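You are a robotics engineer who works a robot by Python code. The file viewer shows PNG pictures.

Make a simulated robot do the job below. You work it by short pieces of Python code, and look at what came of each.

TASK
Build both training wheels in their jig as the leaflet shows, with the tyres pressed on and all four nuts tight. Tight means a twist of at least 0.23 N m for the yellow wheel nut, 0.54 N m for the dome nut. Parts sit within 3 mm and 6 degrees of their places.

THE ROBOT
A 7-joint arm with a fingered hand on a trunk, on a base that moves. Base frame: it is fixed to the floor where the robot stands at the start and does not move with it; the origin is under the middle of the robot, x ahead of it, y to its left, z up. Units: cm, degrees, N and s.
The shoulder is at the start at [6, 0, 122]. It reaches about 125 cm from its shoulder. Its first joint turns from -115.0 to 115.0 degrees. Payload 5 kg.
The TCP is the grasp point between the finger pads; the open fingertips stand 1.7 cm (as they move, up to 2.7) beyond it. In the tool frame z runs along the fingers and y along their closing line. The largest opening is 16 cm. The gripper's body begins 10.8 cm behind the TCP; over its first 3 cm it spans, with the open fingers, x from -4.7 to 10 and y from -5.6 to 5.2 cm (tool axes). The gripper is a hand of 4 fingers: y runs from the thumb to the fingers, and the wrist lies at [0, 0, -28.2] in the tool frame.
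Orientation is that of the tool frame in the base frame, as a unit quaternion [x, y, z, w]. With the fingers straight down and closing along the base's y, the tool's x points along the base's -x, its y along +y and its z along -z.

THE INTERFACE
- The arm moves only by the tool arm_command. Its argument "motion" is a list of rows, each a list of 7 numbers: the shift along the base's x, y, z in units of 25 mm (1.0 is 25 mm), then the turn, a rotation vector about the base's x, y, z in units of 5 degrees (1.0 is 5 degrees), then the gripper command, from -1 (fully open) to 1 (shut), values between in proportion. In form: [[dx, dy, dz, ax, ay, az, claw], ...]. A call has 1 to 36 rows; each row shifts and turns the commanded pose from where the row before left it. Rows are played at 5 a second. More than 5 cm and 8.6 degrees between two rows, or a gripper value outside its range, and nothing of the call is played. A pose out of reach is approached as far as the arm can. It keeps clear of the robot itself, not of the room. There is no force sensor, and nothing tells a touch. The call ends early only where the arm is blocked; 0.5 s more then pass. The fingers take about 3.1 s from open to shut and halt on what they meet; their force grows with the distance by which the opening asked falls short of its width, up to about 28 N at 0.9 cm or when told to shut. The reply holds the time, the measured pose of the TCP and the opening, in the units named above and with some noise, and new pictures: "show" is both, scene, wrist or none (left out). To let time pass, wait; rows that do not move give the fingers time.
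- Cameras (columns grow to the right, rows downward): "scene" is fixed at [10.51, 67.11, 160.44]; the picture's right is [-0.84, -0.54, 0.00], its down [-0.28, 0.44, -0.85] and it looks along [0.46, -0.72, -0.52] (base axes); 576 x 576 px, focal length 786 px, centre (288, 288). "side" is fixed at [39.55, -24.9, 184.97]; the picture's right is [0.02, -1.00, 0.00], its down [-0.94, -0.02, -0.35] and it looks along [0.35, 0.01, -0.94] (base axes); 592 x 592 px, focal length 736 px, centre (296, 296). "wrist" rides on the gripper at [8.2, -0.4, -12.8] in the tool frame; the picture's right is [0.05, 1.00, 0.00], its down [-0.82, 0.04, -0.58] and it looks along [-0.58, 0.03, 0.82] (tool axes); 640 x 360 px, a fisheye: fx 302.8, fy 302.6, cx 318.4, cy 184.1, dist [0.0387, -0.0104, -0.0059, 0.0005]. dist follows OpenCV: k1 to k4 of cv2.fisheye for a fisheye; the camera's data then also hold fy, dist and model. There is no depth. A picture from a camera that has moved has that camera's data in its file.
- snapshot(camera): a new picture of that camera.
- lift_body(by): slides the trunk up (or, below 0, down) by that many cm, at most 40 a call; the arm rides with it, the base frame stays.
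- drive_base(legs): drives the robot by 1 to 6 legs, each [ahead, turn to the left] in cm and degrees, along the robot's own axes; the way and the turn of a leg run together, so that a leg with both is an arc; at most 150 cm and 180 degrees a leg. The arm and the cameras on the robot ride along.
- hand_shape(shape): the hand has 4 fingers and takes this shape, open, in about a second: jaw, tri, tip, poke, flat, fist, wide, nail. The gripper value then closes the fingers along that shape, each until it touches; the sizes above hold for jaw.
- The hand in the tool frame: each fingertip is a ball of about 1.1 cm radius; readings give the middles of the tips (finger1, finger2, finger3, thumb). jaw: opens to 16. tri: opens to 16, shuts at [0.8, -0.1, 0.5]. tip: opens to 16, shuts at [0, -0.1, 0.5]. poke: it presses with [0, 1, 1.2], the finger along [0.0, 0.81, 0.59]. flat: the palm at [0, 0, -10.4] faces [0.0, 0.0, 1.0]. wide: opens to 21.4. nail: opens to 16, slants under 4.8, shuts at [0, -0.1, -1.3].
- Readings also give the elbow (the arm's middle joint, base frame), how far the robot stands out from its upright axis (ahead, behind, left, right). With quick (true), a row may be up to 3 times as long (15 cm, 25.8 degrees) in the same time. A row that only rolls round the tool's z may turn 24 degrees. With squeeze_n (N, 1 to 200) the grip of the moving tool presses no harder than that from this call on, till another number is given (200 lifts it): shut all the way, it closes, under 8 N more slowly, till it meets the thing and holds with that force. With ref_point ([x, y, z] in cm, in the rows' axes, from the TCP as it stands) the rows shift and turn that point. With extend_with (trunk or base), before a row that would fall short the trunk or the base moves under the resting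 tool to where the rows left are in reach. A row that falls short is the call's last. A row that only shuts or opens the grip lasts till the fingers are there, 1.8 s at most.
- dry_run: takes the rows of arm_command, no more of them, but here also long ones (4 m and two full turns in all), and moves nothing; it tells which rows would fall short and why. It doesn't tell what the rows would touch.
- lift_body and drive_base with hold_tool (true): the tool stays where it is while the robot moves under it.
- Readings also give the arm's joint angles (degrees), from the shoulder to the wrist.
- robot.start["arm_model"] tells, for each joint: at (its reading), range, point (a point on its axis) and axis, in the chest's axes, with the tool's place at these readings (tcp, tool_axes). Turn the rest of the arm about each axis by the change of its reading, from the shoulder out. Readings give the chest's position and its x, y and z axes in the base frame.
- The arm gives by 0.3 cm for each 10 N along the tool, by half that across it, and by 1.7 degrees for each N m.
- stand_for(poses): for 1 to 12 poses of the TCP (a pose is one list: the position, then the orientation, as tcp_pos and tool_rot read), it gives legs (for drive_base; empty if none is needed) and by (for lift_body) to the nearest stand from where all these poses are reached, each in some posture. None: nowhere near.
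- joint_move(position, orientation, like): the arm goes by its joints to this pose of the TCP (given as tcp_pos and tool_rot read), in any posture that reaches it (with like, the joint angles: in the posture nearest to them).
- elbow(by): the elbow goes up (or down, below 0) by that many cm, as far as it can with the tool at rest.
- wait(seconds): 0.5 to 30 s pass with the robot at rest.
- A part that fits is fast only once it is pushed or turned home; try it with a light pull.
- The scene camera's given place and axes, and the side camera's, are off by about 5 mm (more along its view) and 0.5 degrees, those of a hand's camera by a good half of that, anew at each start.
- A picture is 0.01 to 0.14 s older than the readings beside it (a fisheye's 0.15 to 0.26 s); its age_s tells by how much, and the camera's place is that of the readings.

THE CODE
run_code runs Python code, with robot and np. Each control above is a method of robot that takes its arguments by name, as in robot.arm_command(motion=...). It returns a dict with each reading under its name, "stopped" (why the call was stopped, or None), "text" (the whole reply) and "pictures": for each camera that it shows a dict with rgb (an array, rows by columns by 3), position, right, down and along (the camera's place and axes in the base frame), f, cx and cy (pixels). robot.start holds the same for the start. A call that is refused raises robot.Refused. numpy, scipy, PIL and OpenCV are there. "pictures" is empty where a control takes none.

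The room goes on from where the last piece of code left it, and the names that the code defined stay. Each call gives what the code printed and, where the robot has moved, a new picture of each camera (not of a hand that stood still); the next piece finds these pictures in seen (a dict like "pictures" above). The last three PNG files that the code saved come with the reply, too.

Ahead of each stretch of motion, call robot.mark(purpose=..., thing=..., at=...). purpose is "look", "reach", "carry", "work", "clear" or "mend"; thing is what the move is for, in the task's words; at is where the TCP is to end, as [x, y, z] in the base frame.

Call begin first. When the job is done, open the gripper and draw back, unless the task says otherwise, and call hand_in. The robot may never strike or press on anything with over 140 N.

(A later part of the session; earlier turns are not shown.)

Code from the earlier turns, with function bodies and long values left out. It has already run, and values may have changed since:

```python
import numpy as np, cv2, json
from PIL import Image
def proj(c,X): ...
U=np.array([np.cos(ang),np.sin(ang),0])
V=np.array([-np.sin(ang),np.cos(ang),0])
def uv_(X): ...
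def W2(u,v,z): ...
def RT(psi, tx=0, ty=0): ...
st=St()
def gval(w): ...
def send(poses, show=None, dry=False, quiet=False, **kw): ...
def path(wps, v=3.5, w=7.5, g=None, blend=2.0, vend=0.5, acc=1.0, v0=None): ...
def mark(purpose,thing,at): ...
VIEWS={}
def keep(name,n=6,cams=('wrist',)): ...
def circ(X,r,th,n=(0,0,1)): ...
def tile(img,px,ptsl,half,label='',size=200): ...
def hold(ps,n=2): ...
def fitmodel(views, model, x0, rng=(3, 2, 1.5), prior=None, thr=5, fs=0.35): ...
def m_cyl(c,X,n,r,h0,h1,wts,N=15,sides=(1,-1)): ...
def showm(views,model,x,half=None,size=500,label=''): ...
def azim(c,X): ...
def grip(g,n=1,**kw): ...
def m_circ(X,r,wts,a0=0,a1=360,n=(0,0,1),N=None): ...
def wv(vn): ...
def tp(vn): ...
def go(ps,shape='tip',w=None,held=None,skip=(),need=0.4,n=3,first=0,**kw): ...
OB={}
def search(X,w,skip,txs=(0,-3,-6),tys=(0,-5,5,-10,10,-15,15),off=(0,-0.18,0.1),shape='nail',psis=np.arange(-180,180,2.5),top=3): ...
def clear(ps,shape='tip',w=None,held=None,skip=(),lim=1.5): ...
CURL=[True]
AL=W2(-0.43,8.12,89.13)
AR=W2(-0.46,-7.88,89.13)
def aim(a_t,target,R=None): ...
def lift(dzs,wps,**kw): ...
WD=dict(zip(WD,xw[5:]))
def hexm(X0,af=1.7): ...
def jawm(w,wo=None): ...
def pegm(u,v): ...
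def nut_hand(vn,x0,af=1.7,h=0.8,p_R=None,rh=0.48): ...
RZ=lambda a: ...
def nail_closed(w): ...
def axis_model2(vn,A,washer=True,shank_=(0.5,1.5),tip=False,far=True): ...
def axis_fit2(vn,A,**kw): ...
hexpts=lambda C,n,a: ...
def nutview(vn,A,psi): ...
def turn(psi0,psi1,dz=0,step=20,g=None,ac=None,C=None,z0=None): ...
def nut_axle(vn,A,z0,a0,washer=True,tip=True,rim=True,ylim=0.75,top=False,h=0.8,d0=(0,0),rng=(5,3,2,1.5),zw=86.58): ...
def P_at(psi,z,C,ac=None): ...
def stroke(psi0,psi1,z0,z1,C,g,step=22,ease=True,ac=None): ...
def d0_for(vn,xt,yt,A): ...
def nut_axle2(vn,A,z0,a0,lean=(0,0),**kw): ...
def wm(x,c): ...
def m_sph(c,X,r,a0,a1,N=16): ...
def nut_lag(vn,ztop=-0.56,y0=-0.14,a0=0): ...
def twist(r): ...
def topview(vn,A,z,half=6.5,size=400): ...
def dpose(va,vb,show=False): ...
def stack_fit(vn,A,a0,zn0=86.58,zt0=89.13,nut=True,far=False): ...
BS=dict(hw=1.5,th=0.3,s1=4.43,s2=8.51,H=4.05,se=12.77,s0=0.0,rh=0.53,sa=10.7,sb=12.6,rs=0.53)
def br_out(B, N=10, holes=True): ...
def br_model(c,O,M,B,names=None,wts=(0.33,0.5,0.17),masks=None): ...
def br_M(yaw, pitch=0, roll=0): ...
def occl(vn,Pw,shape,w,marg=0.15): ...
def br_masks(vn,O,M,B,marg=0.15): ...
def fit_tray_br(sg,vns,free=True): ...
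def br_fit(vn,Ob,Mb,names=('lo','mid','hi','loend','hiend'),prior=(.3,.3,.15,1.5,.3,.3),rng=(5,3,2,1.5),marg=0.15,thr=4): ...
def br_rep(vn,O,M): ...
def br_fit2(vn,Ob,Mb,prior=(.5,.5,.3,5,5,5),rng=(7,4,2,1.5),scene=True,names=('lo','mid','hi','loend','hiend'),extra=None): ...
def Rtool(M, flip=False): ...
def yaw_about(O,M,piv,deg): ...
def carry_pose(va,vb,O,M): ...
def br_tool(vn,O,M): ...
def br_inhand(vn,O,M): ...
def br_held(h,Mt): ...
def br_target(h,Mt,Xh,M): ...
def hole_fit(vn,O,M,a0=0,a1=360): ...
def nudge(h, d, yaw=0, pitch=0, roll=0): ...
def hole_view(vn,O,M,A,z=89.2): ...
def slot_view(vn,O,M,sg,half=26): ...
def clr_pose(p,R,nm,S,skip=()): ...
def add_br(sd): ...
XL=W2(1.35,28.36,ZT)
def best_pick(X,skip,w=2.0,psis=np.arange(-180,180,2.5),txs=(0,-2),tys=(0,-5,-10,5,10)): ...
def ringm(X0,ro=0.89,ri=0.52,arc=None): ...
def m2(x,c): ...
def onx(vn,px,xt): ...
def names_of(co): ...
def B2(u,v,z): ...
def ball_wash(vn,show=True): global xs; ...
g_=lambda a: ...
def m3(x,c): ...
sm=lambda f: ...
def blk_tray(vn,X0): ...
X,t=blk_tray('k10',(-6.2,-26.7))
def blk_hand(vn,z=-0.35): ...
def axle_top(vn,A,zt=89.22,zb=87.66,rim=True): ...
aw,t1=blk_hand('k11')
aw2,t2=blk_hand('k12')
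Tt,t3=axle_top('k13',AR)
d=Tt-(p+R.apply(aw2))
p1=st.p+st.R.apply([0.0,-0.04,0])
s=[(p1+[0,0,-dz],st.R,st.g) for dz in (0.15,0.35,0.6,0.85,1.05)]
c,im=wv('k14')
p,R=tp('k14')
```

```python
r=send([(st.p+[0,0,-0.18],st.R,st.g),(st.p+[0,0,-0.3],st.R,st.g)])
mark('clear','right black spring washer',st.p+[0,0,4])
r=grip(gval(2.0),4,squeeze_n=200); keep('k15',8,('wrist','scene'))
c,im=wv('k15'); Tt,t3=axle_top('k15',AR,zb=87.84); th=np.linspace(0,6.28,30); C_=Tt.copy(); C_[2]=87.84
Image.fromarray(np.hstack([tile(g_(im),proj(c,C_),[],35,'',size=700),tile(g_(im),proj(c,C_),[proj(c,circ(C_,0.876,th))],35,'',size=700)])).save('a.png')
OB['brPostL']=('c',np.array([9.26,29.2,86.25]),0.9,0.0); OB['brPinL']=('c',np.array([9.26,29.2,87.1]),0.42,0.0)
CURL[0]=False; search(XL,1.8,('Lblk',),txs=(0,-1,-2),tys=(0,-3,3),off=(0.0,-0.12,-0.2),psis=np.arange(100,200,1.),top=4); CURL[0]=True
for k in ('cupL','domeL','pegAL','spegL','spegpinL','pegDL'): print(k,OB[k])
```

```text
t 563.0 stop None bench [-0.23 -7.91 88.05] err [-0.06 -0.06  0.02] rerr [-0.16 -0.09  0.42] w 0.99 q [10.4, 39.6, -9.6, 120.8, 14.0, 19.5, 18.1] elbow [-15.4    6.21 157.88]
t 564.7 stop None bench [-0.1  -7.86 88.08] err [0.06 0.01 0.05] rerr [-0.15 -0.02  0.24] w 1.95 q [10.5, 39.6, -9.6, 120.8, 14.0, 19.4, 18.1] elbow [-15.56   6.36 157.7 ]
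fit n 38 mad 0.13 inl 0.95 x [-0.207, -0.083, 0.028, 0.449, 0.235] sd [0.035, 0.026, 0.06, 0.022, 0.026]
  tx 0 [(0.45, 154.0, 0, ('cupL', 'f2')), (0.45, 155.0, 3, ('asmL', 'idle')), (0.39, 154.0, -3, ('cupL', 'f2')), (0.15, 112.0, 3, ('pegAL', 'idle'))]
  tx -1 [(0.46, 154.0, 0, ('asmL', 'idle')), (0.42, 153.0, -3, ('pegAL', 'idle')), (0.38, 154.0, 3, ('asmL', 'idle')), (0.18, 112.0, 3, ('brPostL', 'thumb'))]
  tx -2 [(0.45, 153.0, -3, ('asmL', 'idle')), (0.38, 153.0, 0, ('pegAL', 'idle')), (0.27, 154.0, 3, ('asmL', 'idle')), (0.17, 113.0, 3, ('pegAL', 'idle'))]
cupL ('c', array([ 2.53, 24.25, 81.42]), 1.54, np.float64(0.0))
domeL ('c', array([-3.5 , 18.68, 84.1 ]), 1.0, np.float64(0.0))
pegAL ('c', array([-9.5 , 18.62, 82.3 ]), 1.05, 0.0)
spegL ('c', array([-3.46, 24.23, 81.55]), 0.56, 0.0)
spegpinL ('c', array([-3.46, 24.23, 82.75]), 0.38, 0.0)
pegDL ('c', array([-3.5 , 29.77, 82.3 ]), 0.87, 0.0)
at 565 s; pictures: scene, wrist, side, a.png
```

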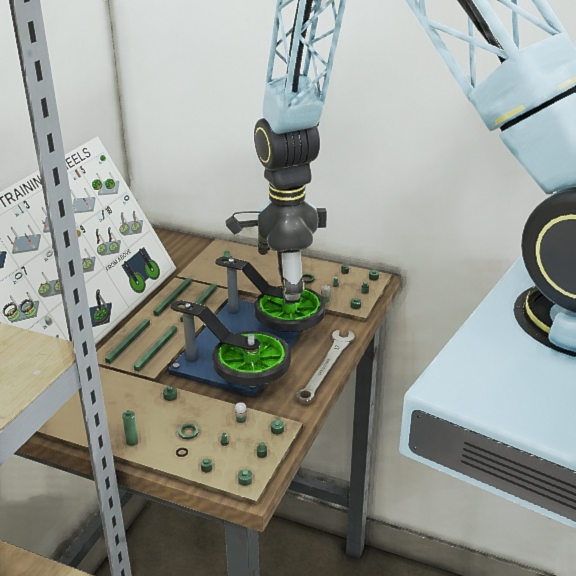

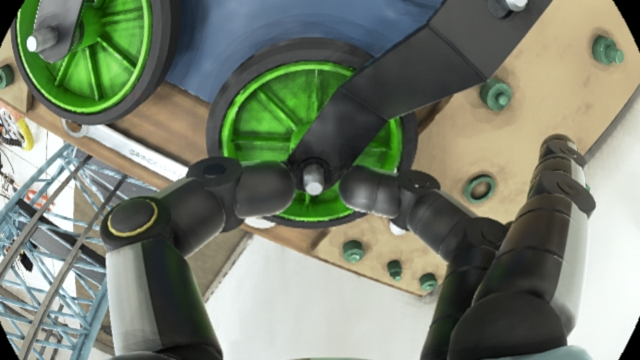

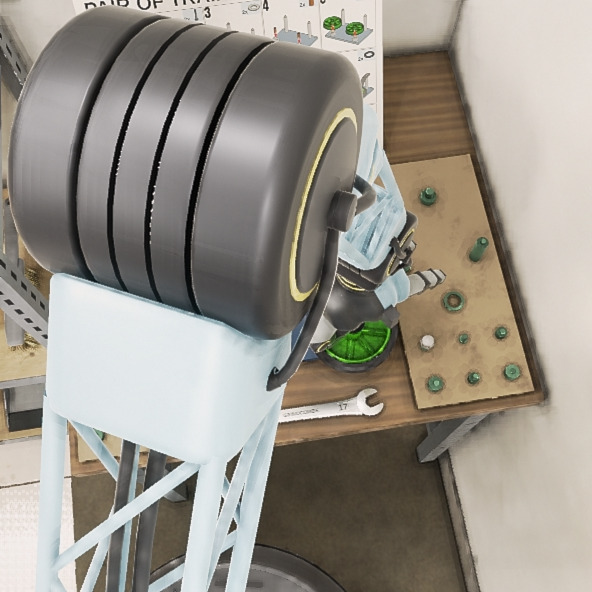

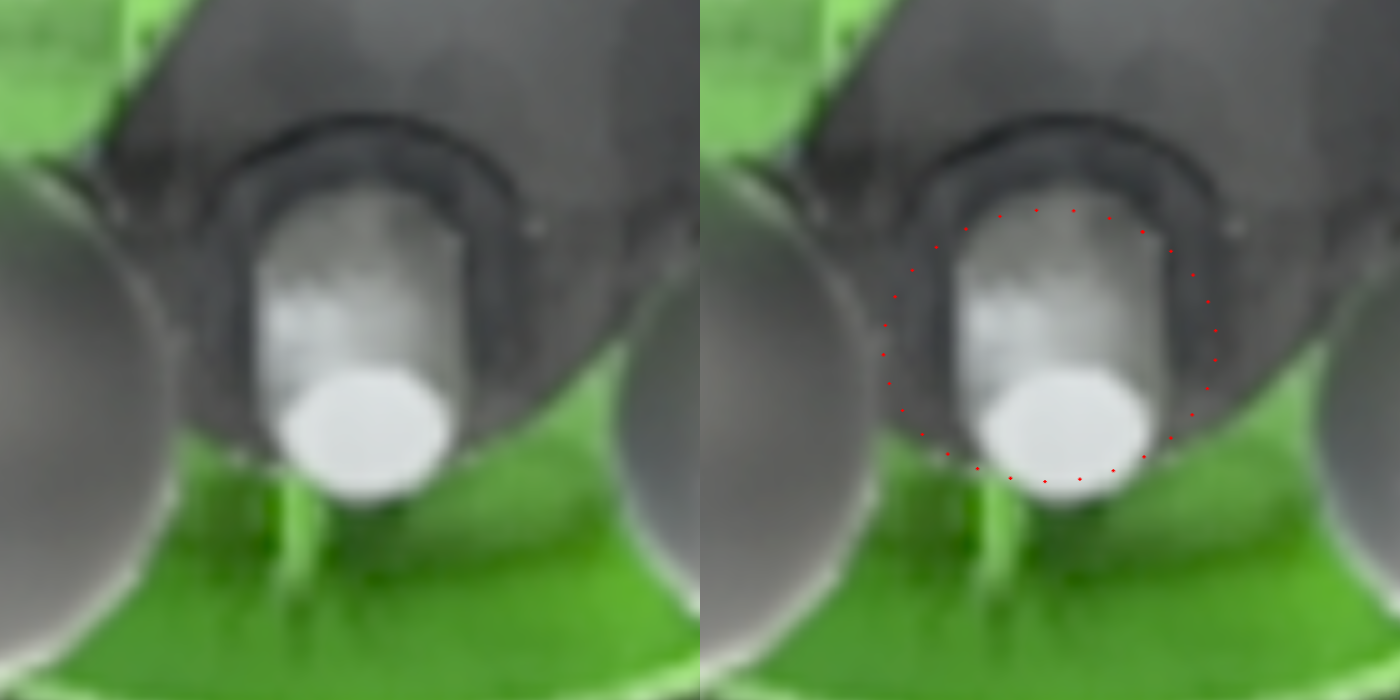

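```python
def top_stack(vn,A):
    p,R=tp(vn); c,im=wv(vn); az=azim(c,A)
    def m(x,c):
        C=A*[1,1,0]+x[0]*U+x[1]*V
        return [m_circ(C+[0,0,89.22],0.39,(-.3,-.4,-.3),0,360,N=24),m_cyl(c,C,(0,0,1),0.485,88.0,89.0,(-0.5,-0.5,0),N=8),m_circ(C+[0,0,x[2]],0.485,(-0.5,-0.5,0),az-50,az+50,N=8),m_circ(C+x[3]*U+x[4]*V+[0,0,x[2]-0.175],0.876,(0.3,0.4,0.3),az-50,az+50,N=10)]
    x=fitmodel([(c,im)],m,[0.05,0.05,87.7,0,0],prior=[.2,.2,.3,.04,.04],rng=(4,2.5,1.5),thr=2.5); print('tip above washer top %.2f'%(89.22-x[2])); return showm([(c,im)],m,x,half=30,size=600)[0]
Image.fromarray(top_stack('k15',AR)).save('b.png')
Rp=RT(-206,-1,0); pg=aim([0.0,-0.12,-0.38],XL,Rp); ph=pg+[0,0,2.4]
pth=lift([0.5,1.6,3.0],[(st.p+[0,0,4.6]-0.5*U,st.R),(W2(-2.5,8,93),RT(-190,-1,0)),(W2(1.0,26.5,91.5),Rp),(ph+[0,0,4],Rp),(ph,Rp)],v=3.6,w=7.5,acc=1.0,blend=2.0,vend=0.4)
pth=[(p,R,gval(1.9)) for p,R,g in pth]
mark('reach','left black spring washer',pg)
CURL[0]=False; r=go(pth,'nail',1.9,need=0.4,first=1,skip=('axleR',)); CURL[0]=True; keep('k16',8)
X,t=blk_tray('k16',(1.35,28.36)); Image.fromarray(t).save('a.png')
p,R=tp('k16'); print('in tool',R.inv().apply(X-p))
```

```text
fit n 56 mad 0.18 inl 0.86 x [0.238, 0.131, 87.801, -0.016, -0.036] sd [0.008, 0.008, 0.032, 0.018, 0.02]
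tip above washer top 1.42
19 rows [((0.07, 'idle', 17), 'asmL'), ((0.51, 'f2', 0), 'BLoR'), ((1.05, 'f2', 0), 'nutR'), ((1.36, 'idle', 18), 'domeL')]
Traceback (most recent call last):
  File "code283", line 12, in <module>
    CURL[0]=False; r=go(pth,'nail',1.9,need=0.4,first=1,skip=('axleR',)); CURL[0]=True; keep('k16',8)
                     ~~^^^^^^^^^^^^^^^^^^^^^^^^^^^^^^^^^^^^^^^^^^^^^^^^^
  File "code26", line 5, in go
    assert not bad,bad
           ^^^^^^^
AssertionError: [((0.07, 'idle', 17), 'asmL')]
at 565 s; pictures: b.png
```

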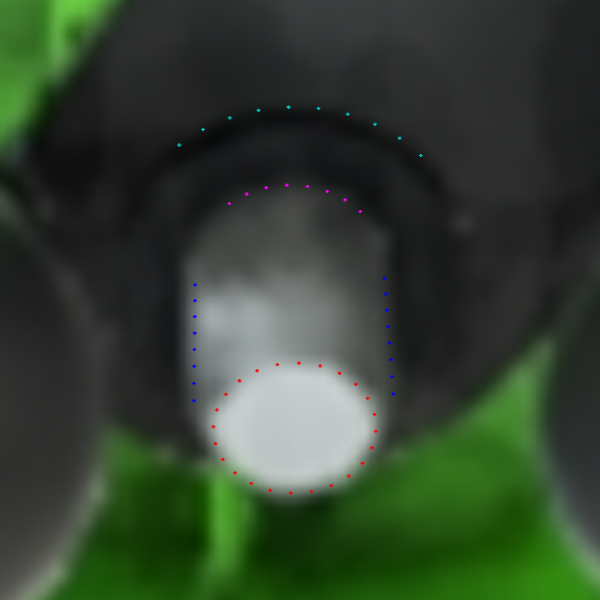

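```python
Rp=RT(-206,0,0); pg=aim([0.0,-0.12,-0.38],XL,Rp); ph=pg+[0,0,2.4]+0.7*V
pth=lift([0.5,1.6,3.0],[(st.p+[0,0,4.6]-0.5*U,st.R),(W2(-2.5,8,93),RT(-190,-1,0)),(W2(1.0,27.5,91.5),Rp),(ph+[0,0,4],Rp),(ph,Rp)],v=3.6,w=7.5,acc=1.0,blend=2.0,vend=0.4)
pth=[(p,R,gval(1.9)) for p,R,g in pth]
CURL[0]=False
sv=(st.p,st.R); st.p,st.R=ph,Rp; print(clear([(pg+[0,0,1.4]+0.6*V,Rp,gval(1.9)),(pg+[0,0,0.8]+0.2*V,Rp,gval(1.9)),(pg+[0,0,0.5],Rp,gval(1.9)),(pg+[0,0,0.2],Rp,gval(1.9))],'nail',1.9,skip=('Lblk',))[:6]); st.p,st.R=sv
r=go(pth,'nail',1.9,need=0.4,first=1,skip=('axleR',)); CURL[0]=True; keep('k16',8)
X,t=blk_tray('k16',(1.35,28.36)); Image.fromarray(t).save('a.png')
p,R=tp('k16'); print('in tool',R.inv().apply(X-p))
```

```text
[((0.33, 'idle', 2), 'asmL'), ((0.43, 'f2', 3), 'cupL'), ((0.44, 'idle', 3), 'trayL'), ((0.46, 'idle', 3), 'pegAL'), ((0.73, 'idle', 3), 'domeL'), ((1.07, 'idle', 3), 'table')]
19 rows [((0.51, 'f2', 0), 'BLoR'), ((0.74, 'idle', 18), 'asmL'), ((1.0, 'idle', 18), 'domeL'), ((1.05, 'f2', 0), 'nutR')]
t 569.2 stop None bench [ 1.17 29.09 83.06] err [-0.14  0.16  0.04] rerr [-0.1   0.07  0.34] w 1.96 q [-34.6, 44.1, -15.1, 126.1, 43.8, 15.0, 85.8] elbow [-13.09  33.96 155.03]
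fit n 48 mad 0.11 inl 1.00 x [1.342, 28.438, 0.901, 0.527, 0.132] sd [0.017, 0.009, 0.015, 0.013, 0.06]
in tool [0.44 0.51 2.04]
at 569 s; pictures: scene, wrist, side, a.png
```

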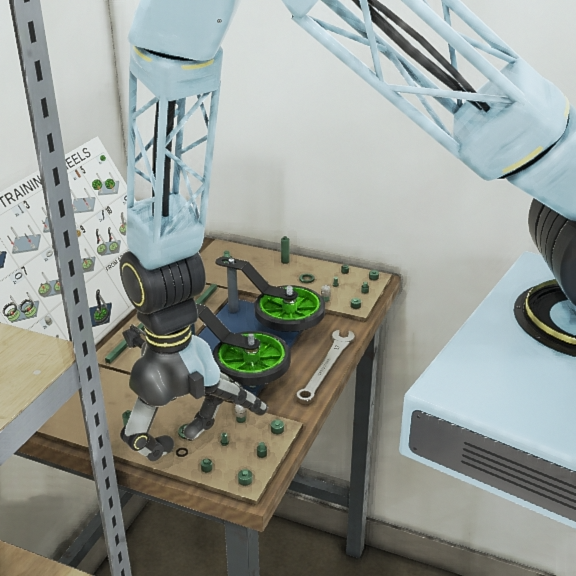

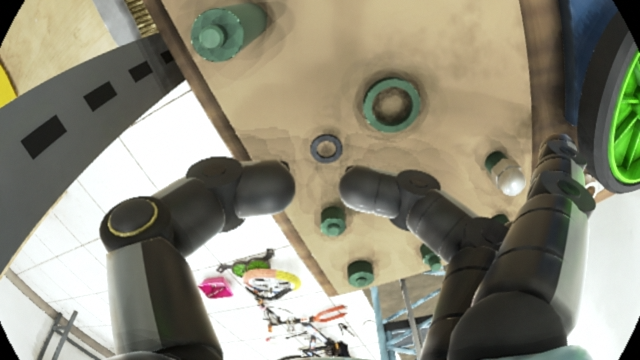

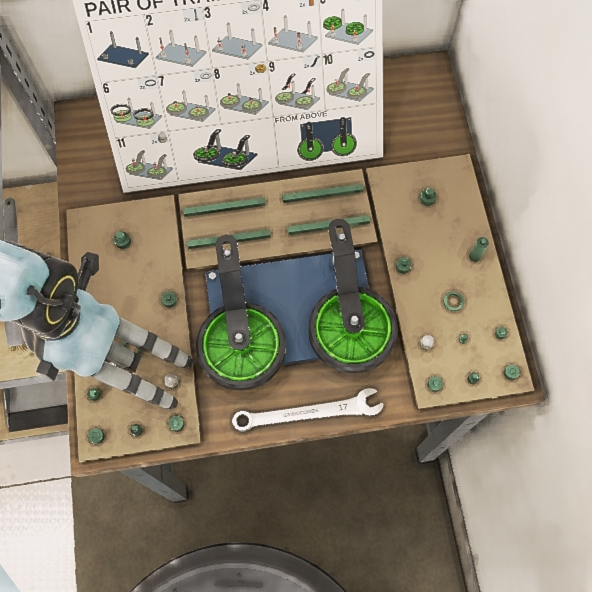

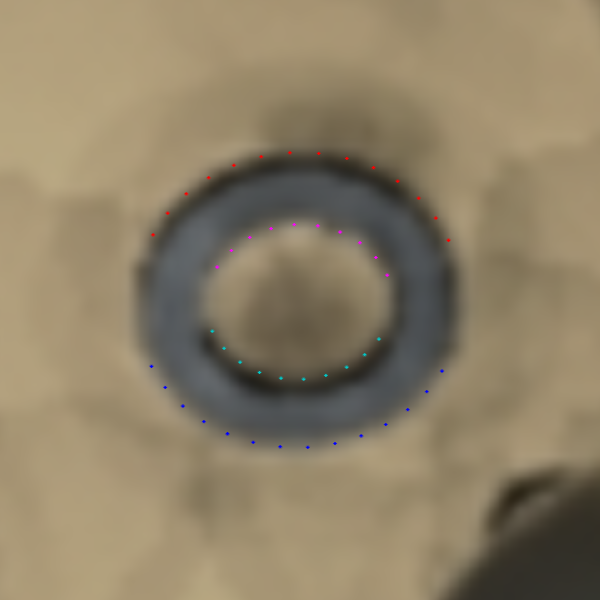

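```python
pg=st.p+(X-R.apply([0.1,-0.1,-0.38])-p); pg[2]=80.68; print(uv_(pg))
s=[(pg+[0,0,dz]+dv_*V,st.R,st.g) for dz,dv_ in ((1.95,0.68),(1.35,0.55),(0.85,0.18),(0.5,0),(0.15,0),(0,0),(0,0))]
r=send(s)
r=grip(1.0,6,squeeze_n=5); keep('k17',6); print(r['fingertips'])
aw,t1=blk_hand('k17')
Image.fromarray(cv2.resize(VIEWS['k17']['wrist']['rgb'][120:230,240:400],None,fx=7,fy=7,interpolation=cv2.INTER_CUBIC)).save('b.png')
```

```text
[ 1.32 28.21 80.68]
t 570.7 stop None bench [ 1.27 28.14 80.78] err [-0.04 -0.08  0.1 ] rerr [-0.13 -0.1   0.32] w 2.0 q [-31.3, 46.5, -12.2, 125.4, 44.8, 12.3, 83.7] elbow [-10.97  32.41 153.41]
t 572.4 stop None bench [ 1.2  27.98 80.92] err [-0.08 -0.25  0.24] rerr [-1.16  0.3   0.24] w 1.01 q [-33.2, 46.8, -14.1, 125.1, 44.3, 13.4, 84.9] elbow [-11.32  34.   153.1 ]
[[2.91, 11.62, -0.72], [0.02, 1.47, -1.22], [-3.0, 11.42, -0.69], [0.0, -1.86, -1.4]]
fit n 40 mad 0.24 inl 0.85 x [0.001, -0.102] sd [0.007, 0.011]
at 572 s; pictures: scene, wrist, side, b.png
```

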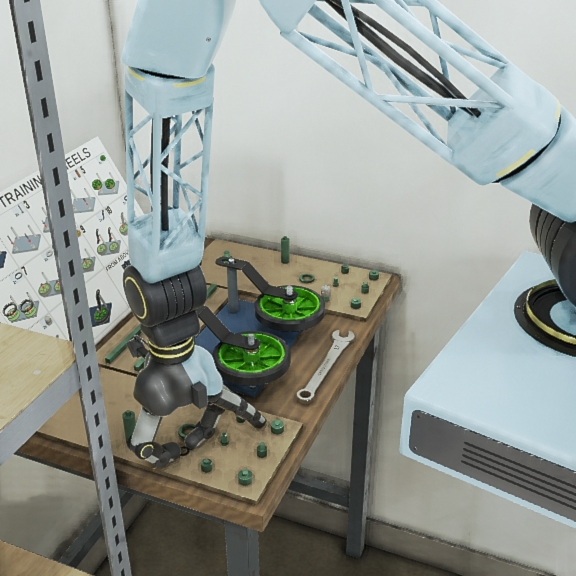

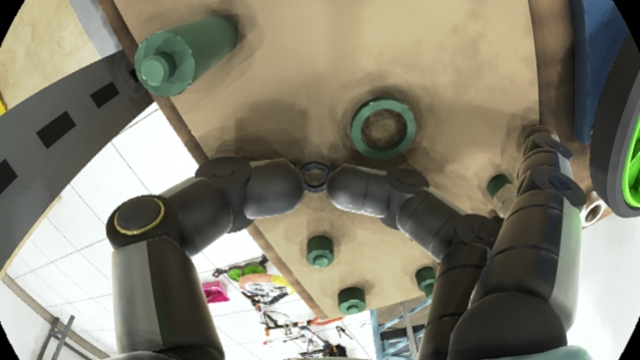

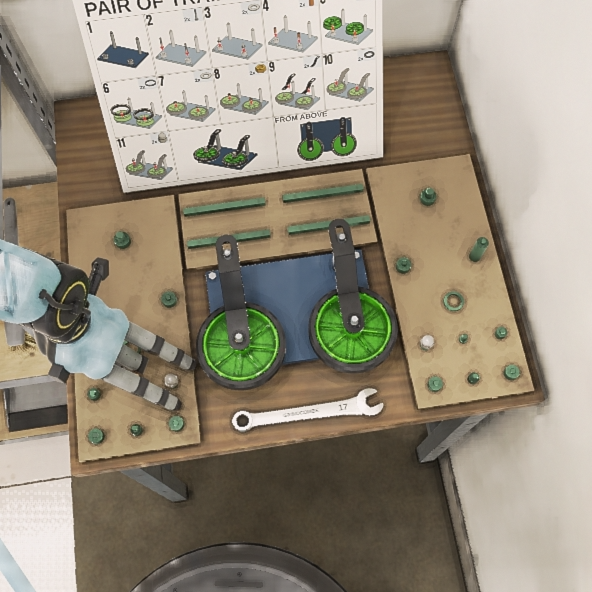

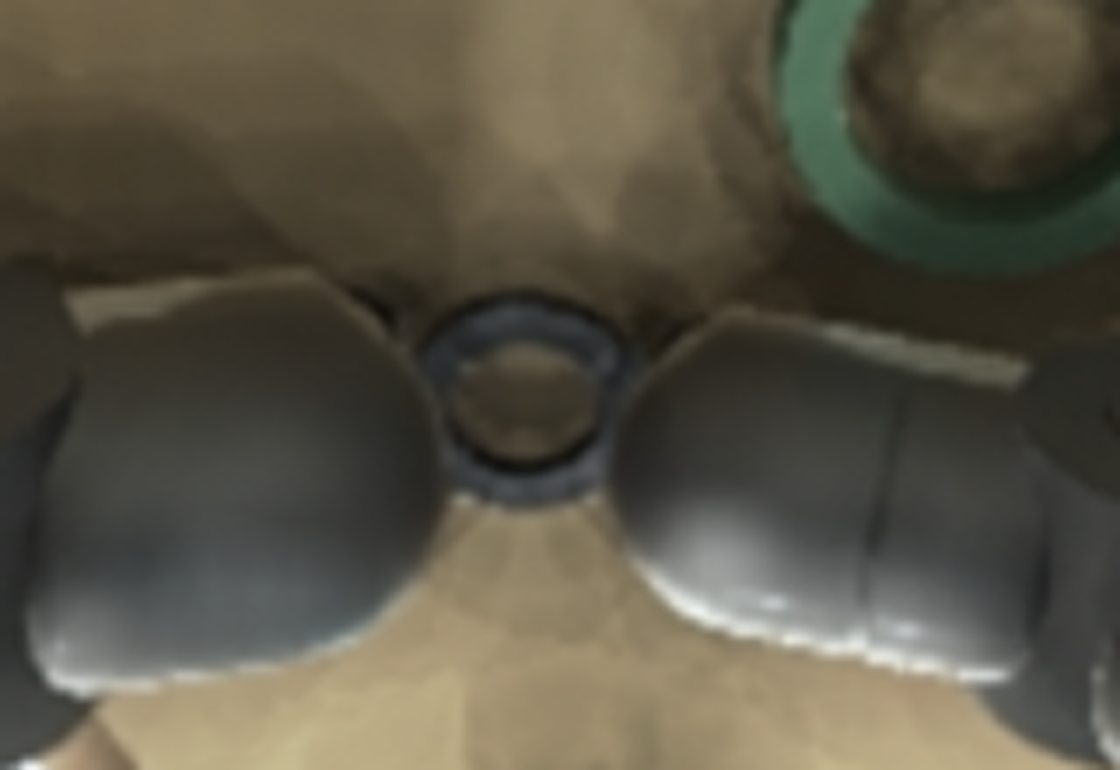

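```python
OB.pop('Lblk',None)
Rt=RT(-206,-1,0); pT=aim(aw+[0.1,-0.05,0],AL*[1,1,0]+[0,0,89.22+0.18+0.42],Rt); print(uv_(pT))
mark('carry','left black spring washer',pT)
sp=st.p; pre=[(sp+[0,0,dz]+dv_*V,st.R,st.g) for dz,dv_ in ((0.7,0.05),(1.5,0.4),(2.6,0.6),(4.0,0.6))]
st.p=pre[-1][0]; pth=pre+path([(sp+[0,0,7.5]+0.3*V,st.R),(W2(-0.3,20,91.5),Rt),(pT+[0,0,2.0],Rt),(pT,Rt)],v=2.6,w=7,acc=0.7,blend=1.8,vend=0.3,v0=1.4); st.p=sp
CURL[0]=False
r=go(pth,'nail',1.0,need=0.4,first=1,skip=('trayL','table','axleL')); CURL[0]=True; keep('k18',8,('wrist','scene'))
aw2,t2=blk_hand('k18'); Tt,t3=axle_top('k18',AL); p,R=tp('k18')
d=Tt-(p+R.apply(aw2)); print('aw',aw,aw2,'axle tip - washer top (u,v,z)',np.round([d@U,d@V,d[2]],3),R.inv().apply(d))
c,im=wv('k18'); Image.fromarray(np.hstack([t2,t3,tile(g_(im),proj(c,Tt),[],30,'',size=500)])).save('a.png')
```

```text
[-0.61  7.98 89.45]
17 rows [((0.21, 'idle', 1), 'asmL'), ((0.5, 'idle', 0), 'pegAL'), ((0.52, 'f2', 0), 'cupL'), ((0.7, 'idle', 0), 'domeL'), ((1.15, 'idle', 0), 'pegApinL')]
Traceback (most recent call last):
  File "code286", line 7, in <module>
    r=go(pth,'nail',1.0,need=0.4,first=1,skip=('trayL','table','axleL')); CURL[0]=True; keep('k18',8,('wrist','scene'))
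  File "code26", line 5, in go
    assert not bad,bad
           ^^^^^^^
AssertionError: [((0.21, 'idle', 1), 'asmL')]
at 572 s; pictures: none, as the robot has not moved
```

```python
r=go(pth,'nail',1.0,need=0.15,first=1,skip=('trayL','table','axleL')); CURL[0]=True; keep('k18',8,('wrist','scene'))
aw2,t2=blk_hand('k18'); Tt,t3=axle_top('k18',AL); p,R=tp('k18')
d=Tt-(p+R.apply(aw2)); print('aw',aw,aw2,'axle tip - washer top (u,v,z)',np.round([d@U,d@V,d[2]],3),R.inv().apply(d))
c,im=wv('k18'); Image.fromarray(np.hstack([t2,t3,tile(g_(im),proj(c,Tt),[],30,'',size=500)])).save('a.png')
```

```text
17 rows [((0.21, 'idle', 1), 'asmL'), ((0.5, 'idle', 0), 'pegAL'), ((0.52, 'f2', 0), 'cupL'), ((0.7, 'idle', 0), 'domeL'), ((1.15, 'idle', 0), 'pegApinL')]
t 576.6 stop None bench [-0.6   7.97 89.58] err [ 0.01 -0.02  0.13] rerr [-0.27 -0.    0.33] w 0.95 q [-16.4, 36.7, -21.8, 129.2, 36.3, 19.8, 69.1] elbow [-15.14  21.17 159.59]
fit n 39 mad 0.23 inl 0.92 x [0.012, -0.113] sd [0.007, 0.012]
fit n 45 mad 0.13 inl 0.80 x [0.083, -0.018, 0.129, 0.045, -0.04] sd [0.032, 0.016, 0.057, 0.029, 0.016]
aw [ 0.   -0.1  -0.35] [ 0.01 -0.11 -0.35] axle tip - washer top (u,v,z) [ 0.19  0.03 -0.58] [ 0.16 -0.12  0.58]
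at 577 s; pictures: scene, wrist, side, a.png
```

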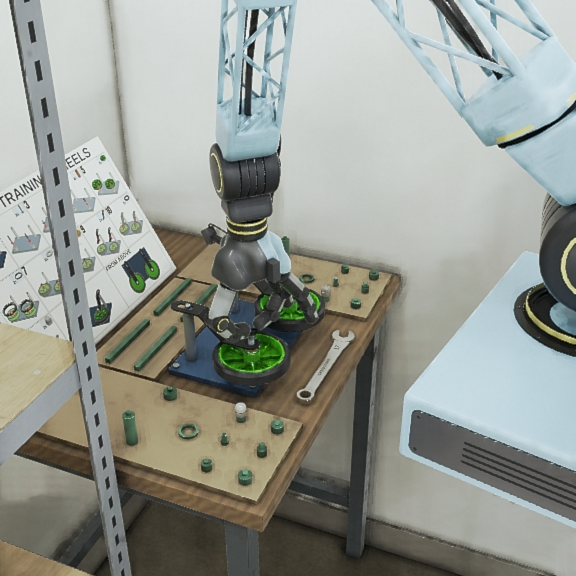

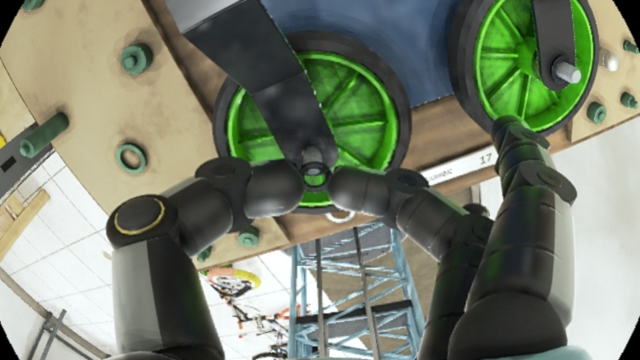

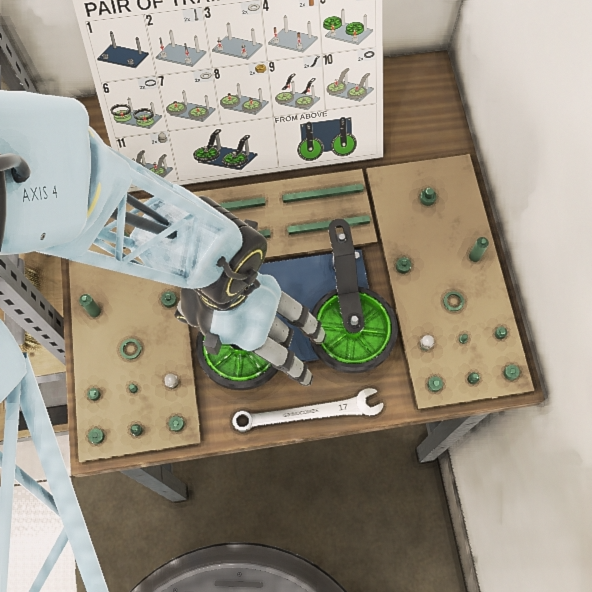

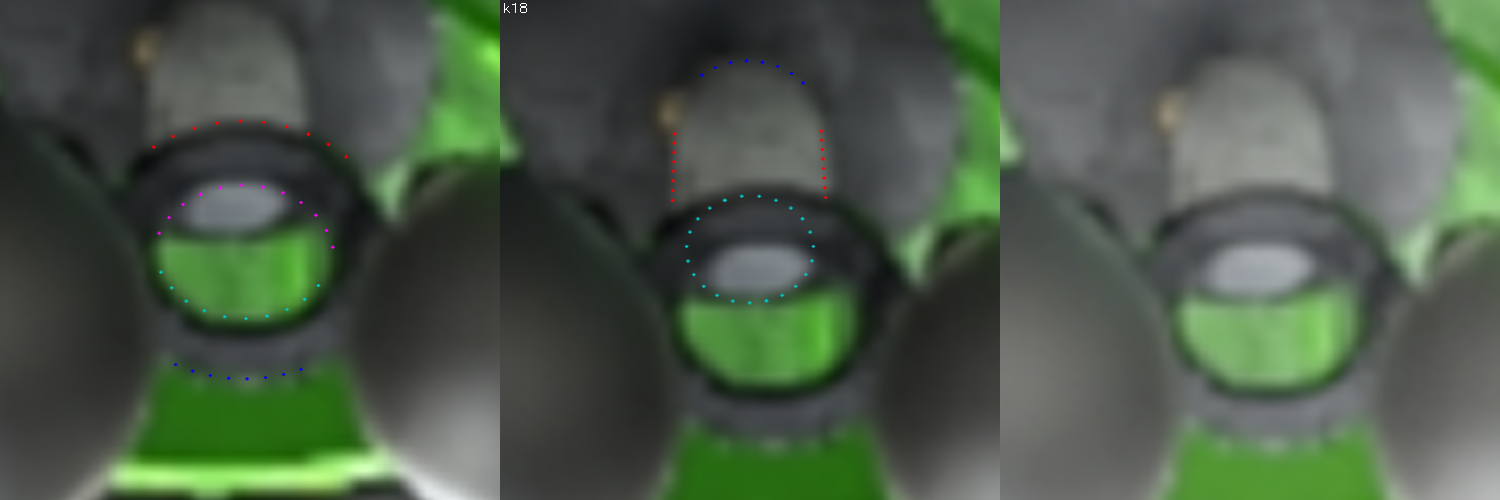

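```python
p1=st.p+st.R.apply([0.17,-0.085,0])*[1,1,0]+[0,0,-0.17]
r=send(hold([(p1,st.R,st.g)],3),show='wrist'); keep('k19',8)
Tt,t3=axle_top('k19',AL); p,R=tp('k19'); d=Tt-(p+R.apply(aw2)); print('axle tip - washer top (u,v,z)',np.round([d@U,d@V,d[2]],3),'tool',R.inv().apply(d))
c,im=wv('k19'); Image.fromarray(np.hstack([t3,tile(g_(im),proj(c,Tt),[],30,'',size=500)])).save('a.png')
```

```text
t 577.5 stop None bench [-0.42  7.88 89.16] err [ 0.01 -0.1  -0.12] rerr [-0.32 -0.19  0.36] w 0.95 q [-16.2, 37.0, -21.6, 128.9, 36.4, 19.7, 69.0] elbow [-14.73  21.11 159.36]
fit n 41 mad 0.27 inl 0.80 x [0.076, -0.062, -0.067, 0.109, -0.043] sd [0.031, 0.017, 0.045, 0.027, 0.02]
axle tip - washer top (u,v,z) [ 0.01  0.07 -0.36] tool [-0.03 -0.08  0.36]
at 578 s; pictures: scene, wrist, side, a.png
```

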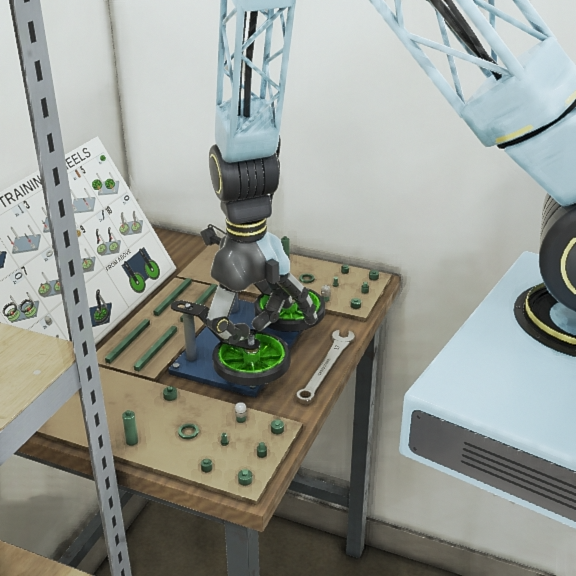

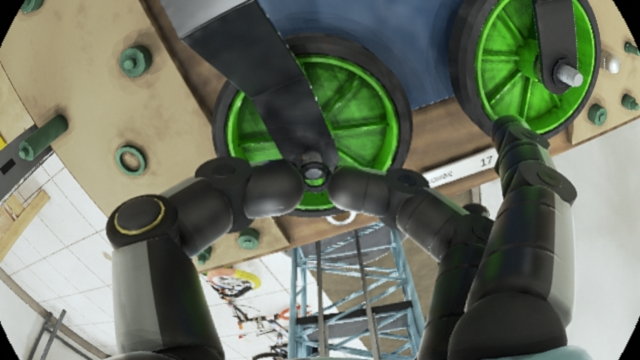

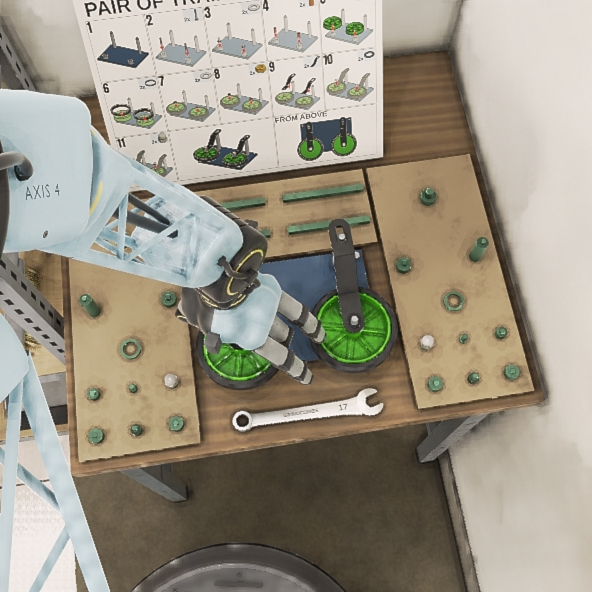

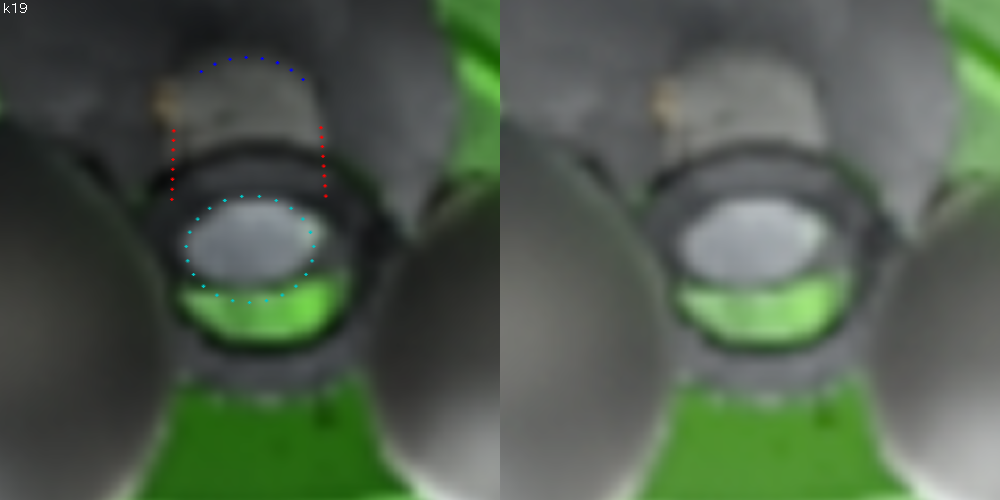

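```python
p1=st.p+st.R.apply([0.02,-0.06,0])*[1,1,0]
s=[(p1+[0,0,-dz],st.R,st.g) for dz in (0.08,0.28,0.52,0.8,1.0)]
r=send(hold(s,3),show='wrist'); keep('k20',8)
c,im=wv('k20'); p,R=tp('k20'); Image.fromarray(tile(g_(im),proj(c,p+R.apply(aw2)),[],35,'',size=800)).save('a.png')
```

```text
t 579.2 stop None bench [-0.34  8.07 88.45] err [0.02 0.04 0.17] rerr [-0.39 -0.14  0.34] w 0.93 q [-15.4, 38.0, -20.4, 128.8, 37.1, 18.7, 68.4] elbow [-14.11  20.88 158.76]
at 579 s; pictures: scene, wrist, side, a.png
```

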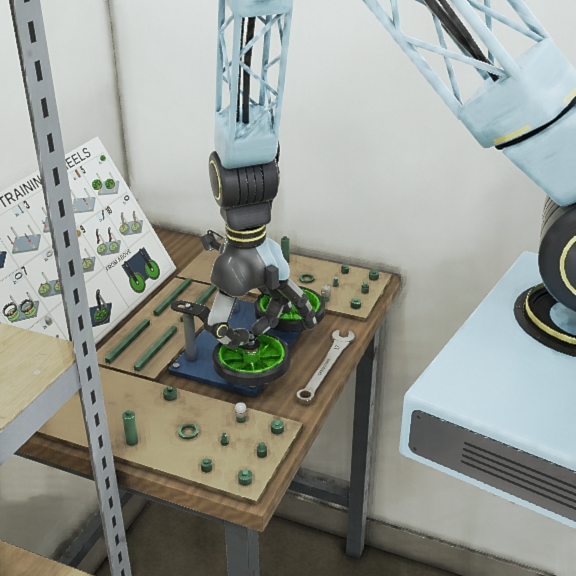

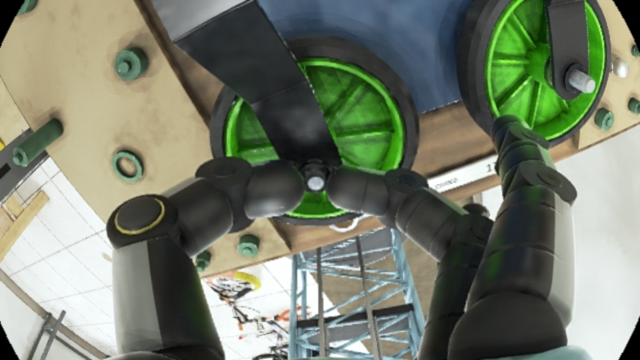

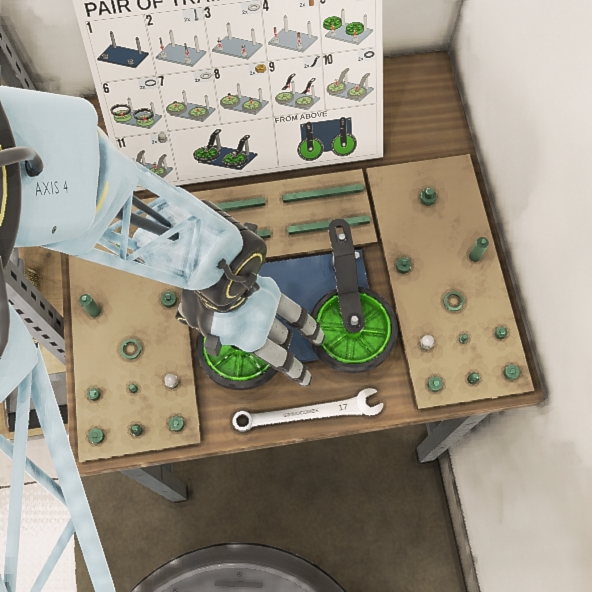

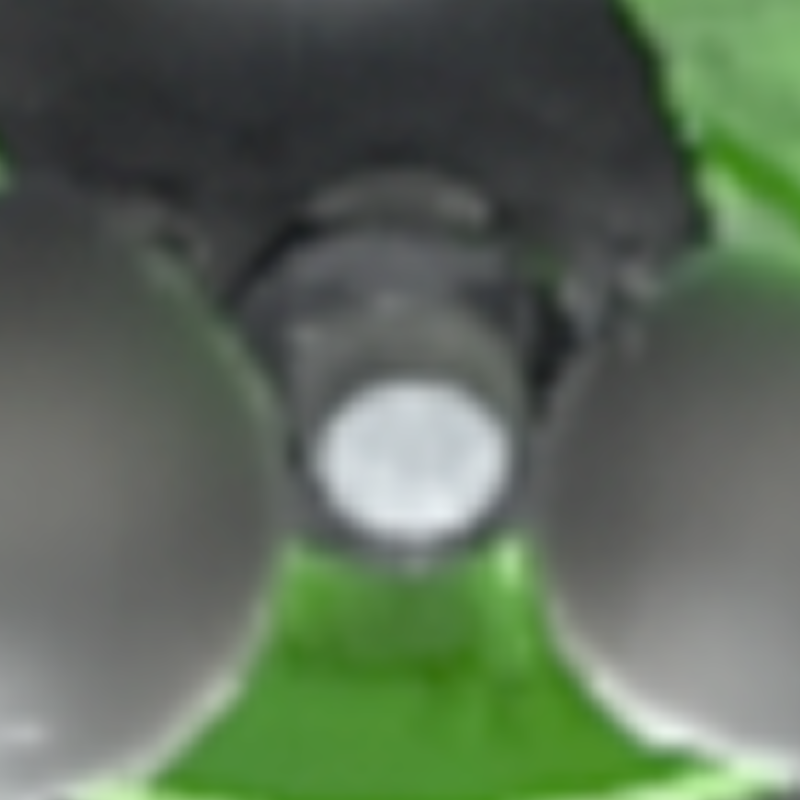

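```python
import inspect
p0=st.p.copy()
ps=[(p0-[0,0,0.18],st.R,1.0),(p0-[0,0,0.3],st.R,1.0),(p0-[0,0,0.3],st.R,1.0)]
send(ps)
mark('clear','left spring washer',st.p)
grip(gval(2.0),4,squeeze_n=200)
keep('swL9',6,('wrist','side','scene'))
t=top_stack('swL9',AL)
Image.fromarray(t).save('a.png')
Image.fromarray(cv2.resize(g_(VIEWS['swL9']['wrist']['rgb']),None,fx=2,fy=2,interpolation=cv2.INTER_CUBIC)).save('b.png')
```

```text
t 579.9 stop None bench [-0.32  7.92 88.07] err [ 0.07 -0.1   0.09] rerr [-0.4  -0.08  0.43] w 0.92 q [-15.2, 38.3, -20.1, 128.7, 37.3, 18.4, 68.2] elbow [-13.57  20.84 158.75]
t 581.8 stop None bench [-0.48  7.97 87.98] err [-0.1  -0.08 -0.01] rerr [-0.28 -0.1   0.37] w 1.99 q [-15.2, 38.3, -20.1, 128.7, 37.4, 18.4, 68.2] elbow [-13.63  20.86 158.69]
fit n 53 mad 0.15 inl 0.98 x [0.069, -0.142, 87.773, -0.061, -0.019] sd [0.008, 0.006, 0.031, 0.019, 0.017]
tip above washer top 1.45
at 582 s; pictures: scene, wrist, side, a.png, b.png
```

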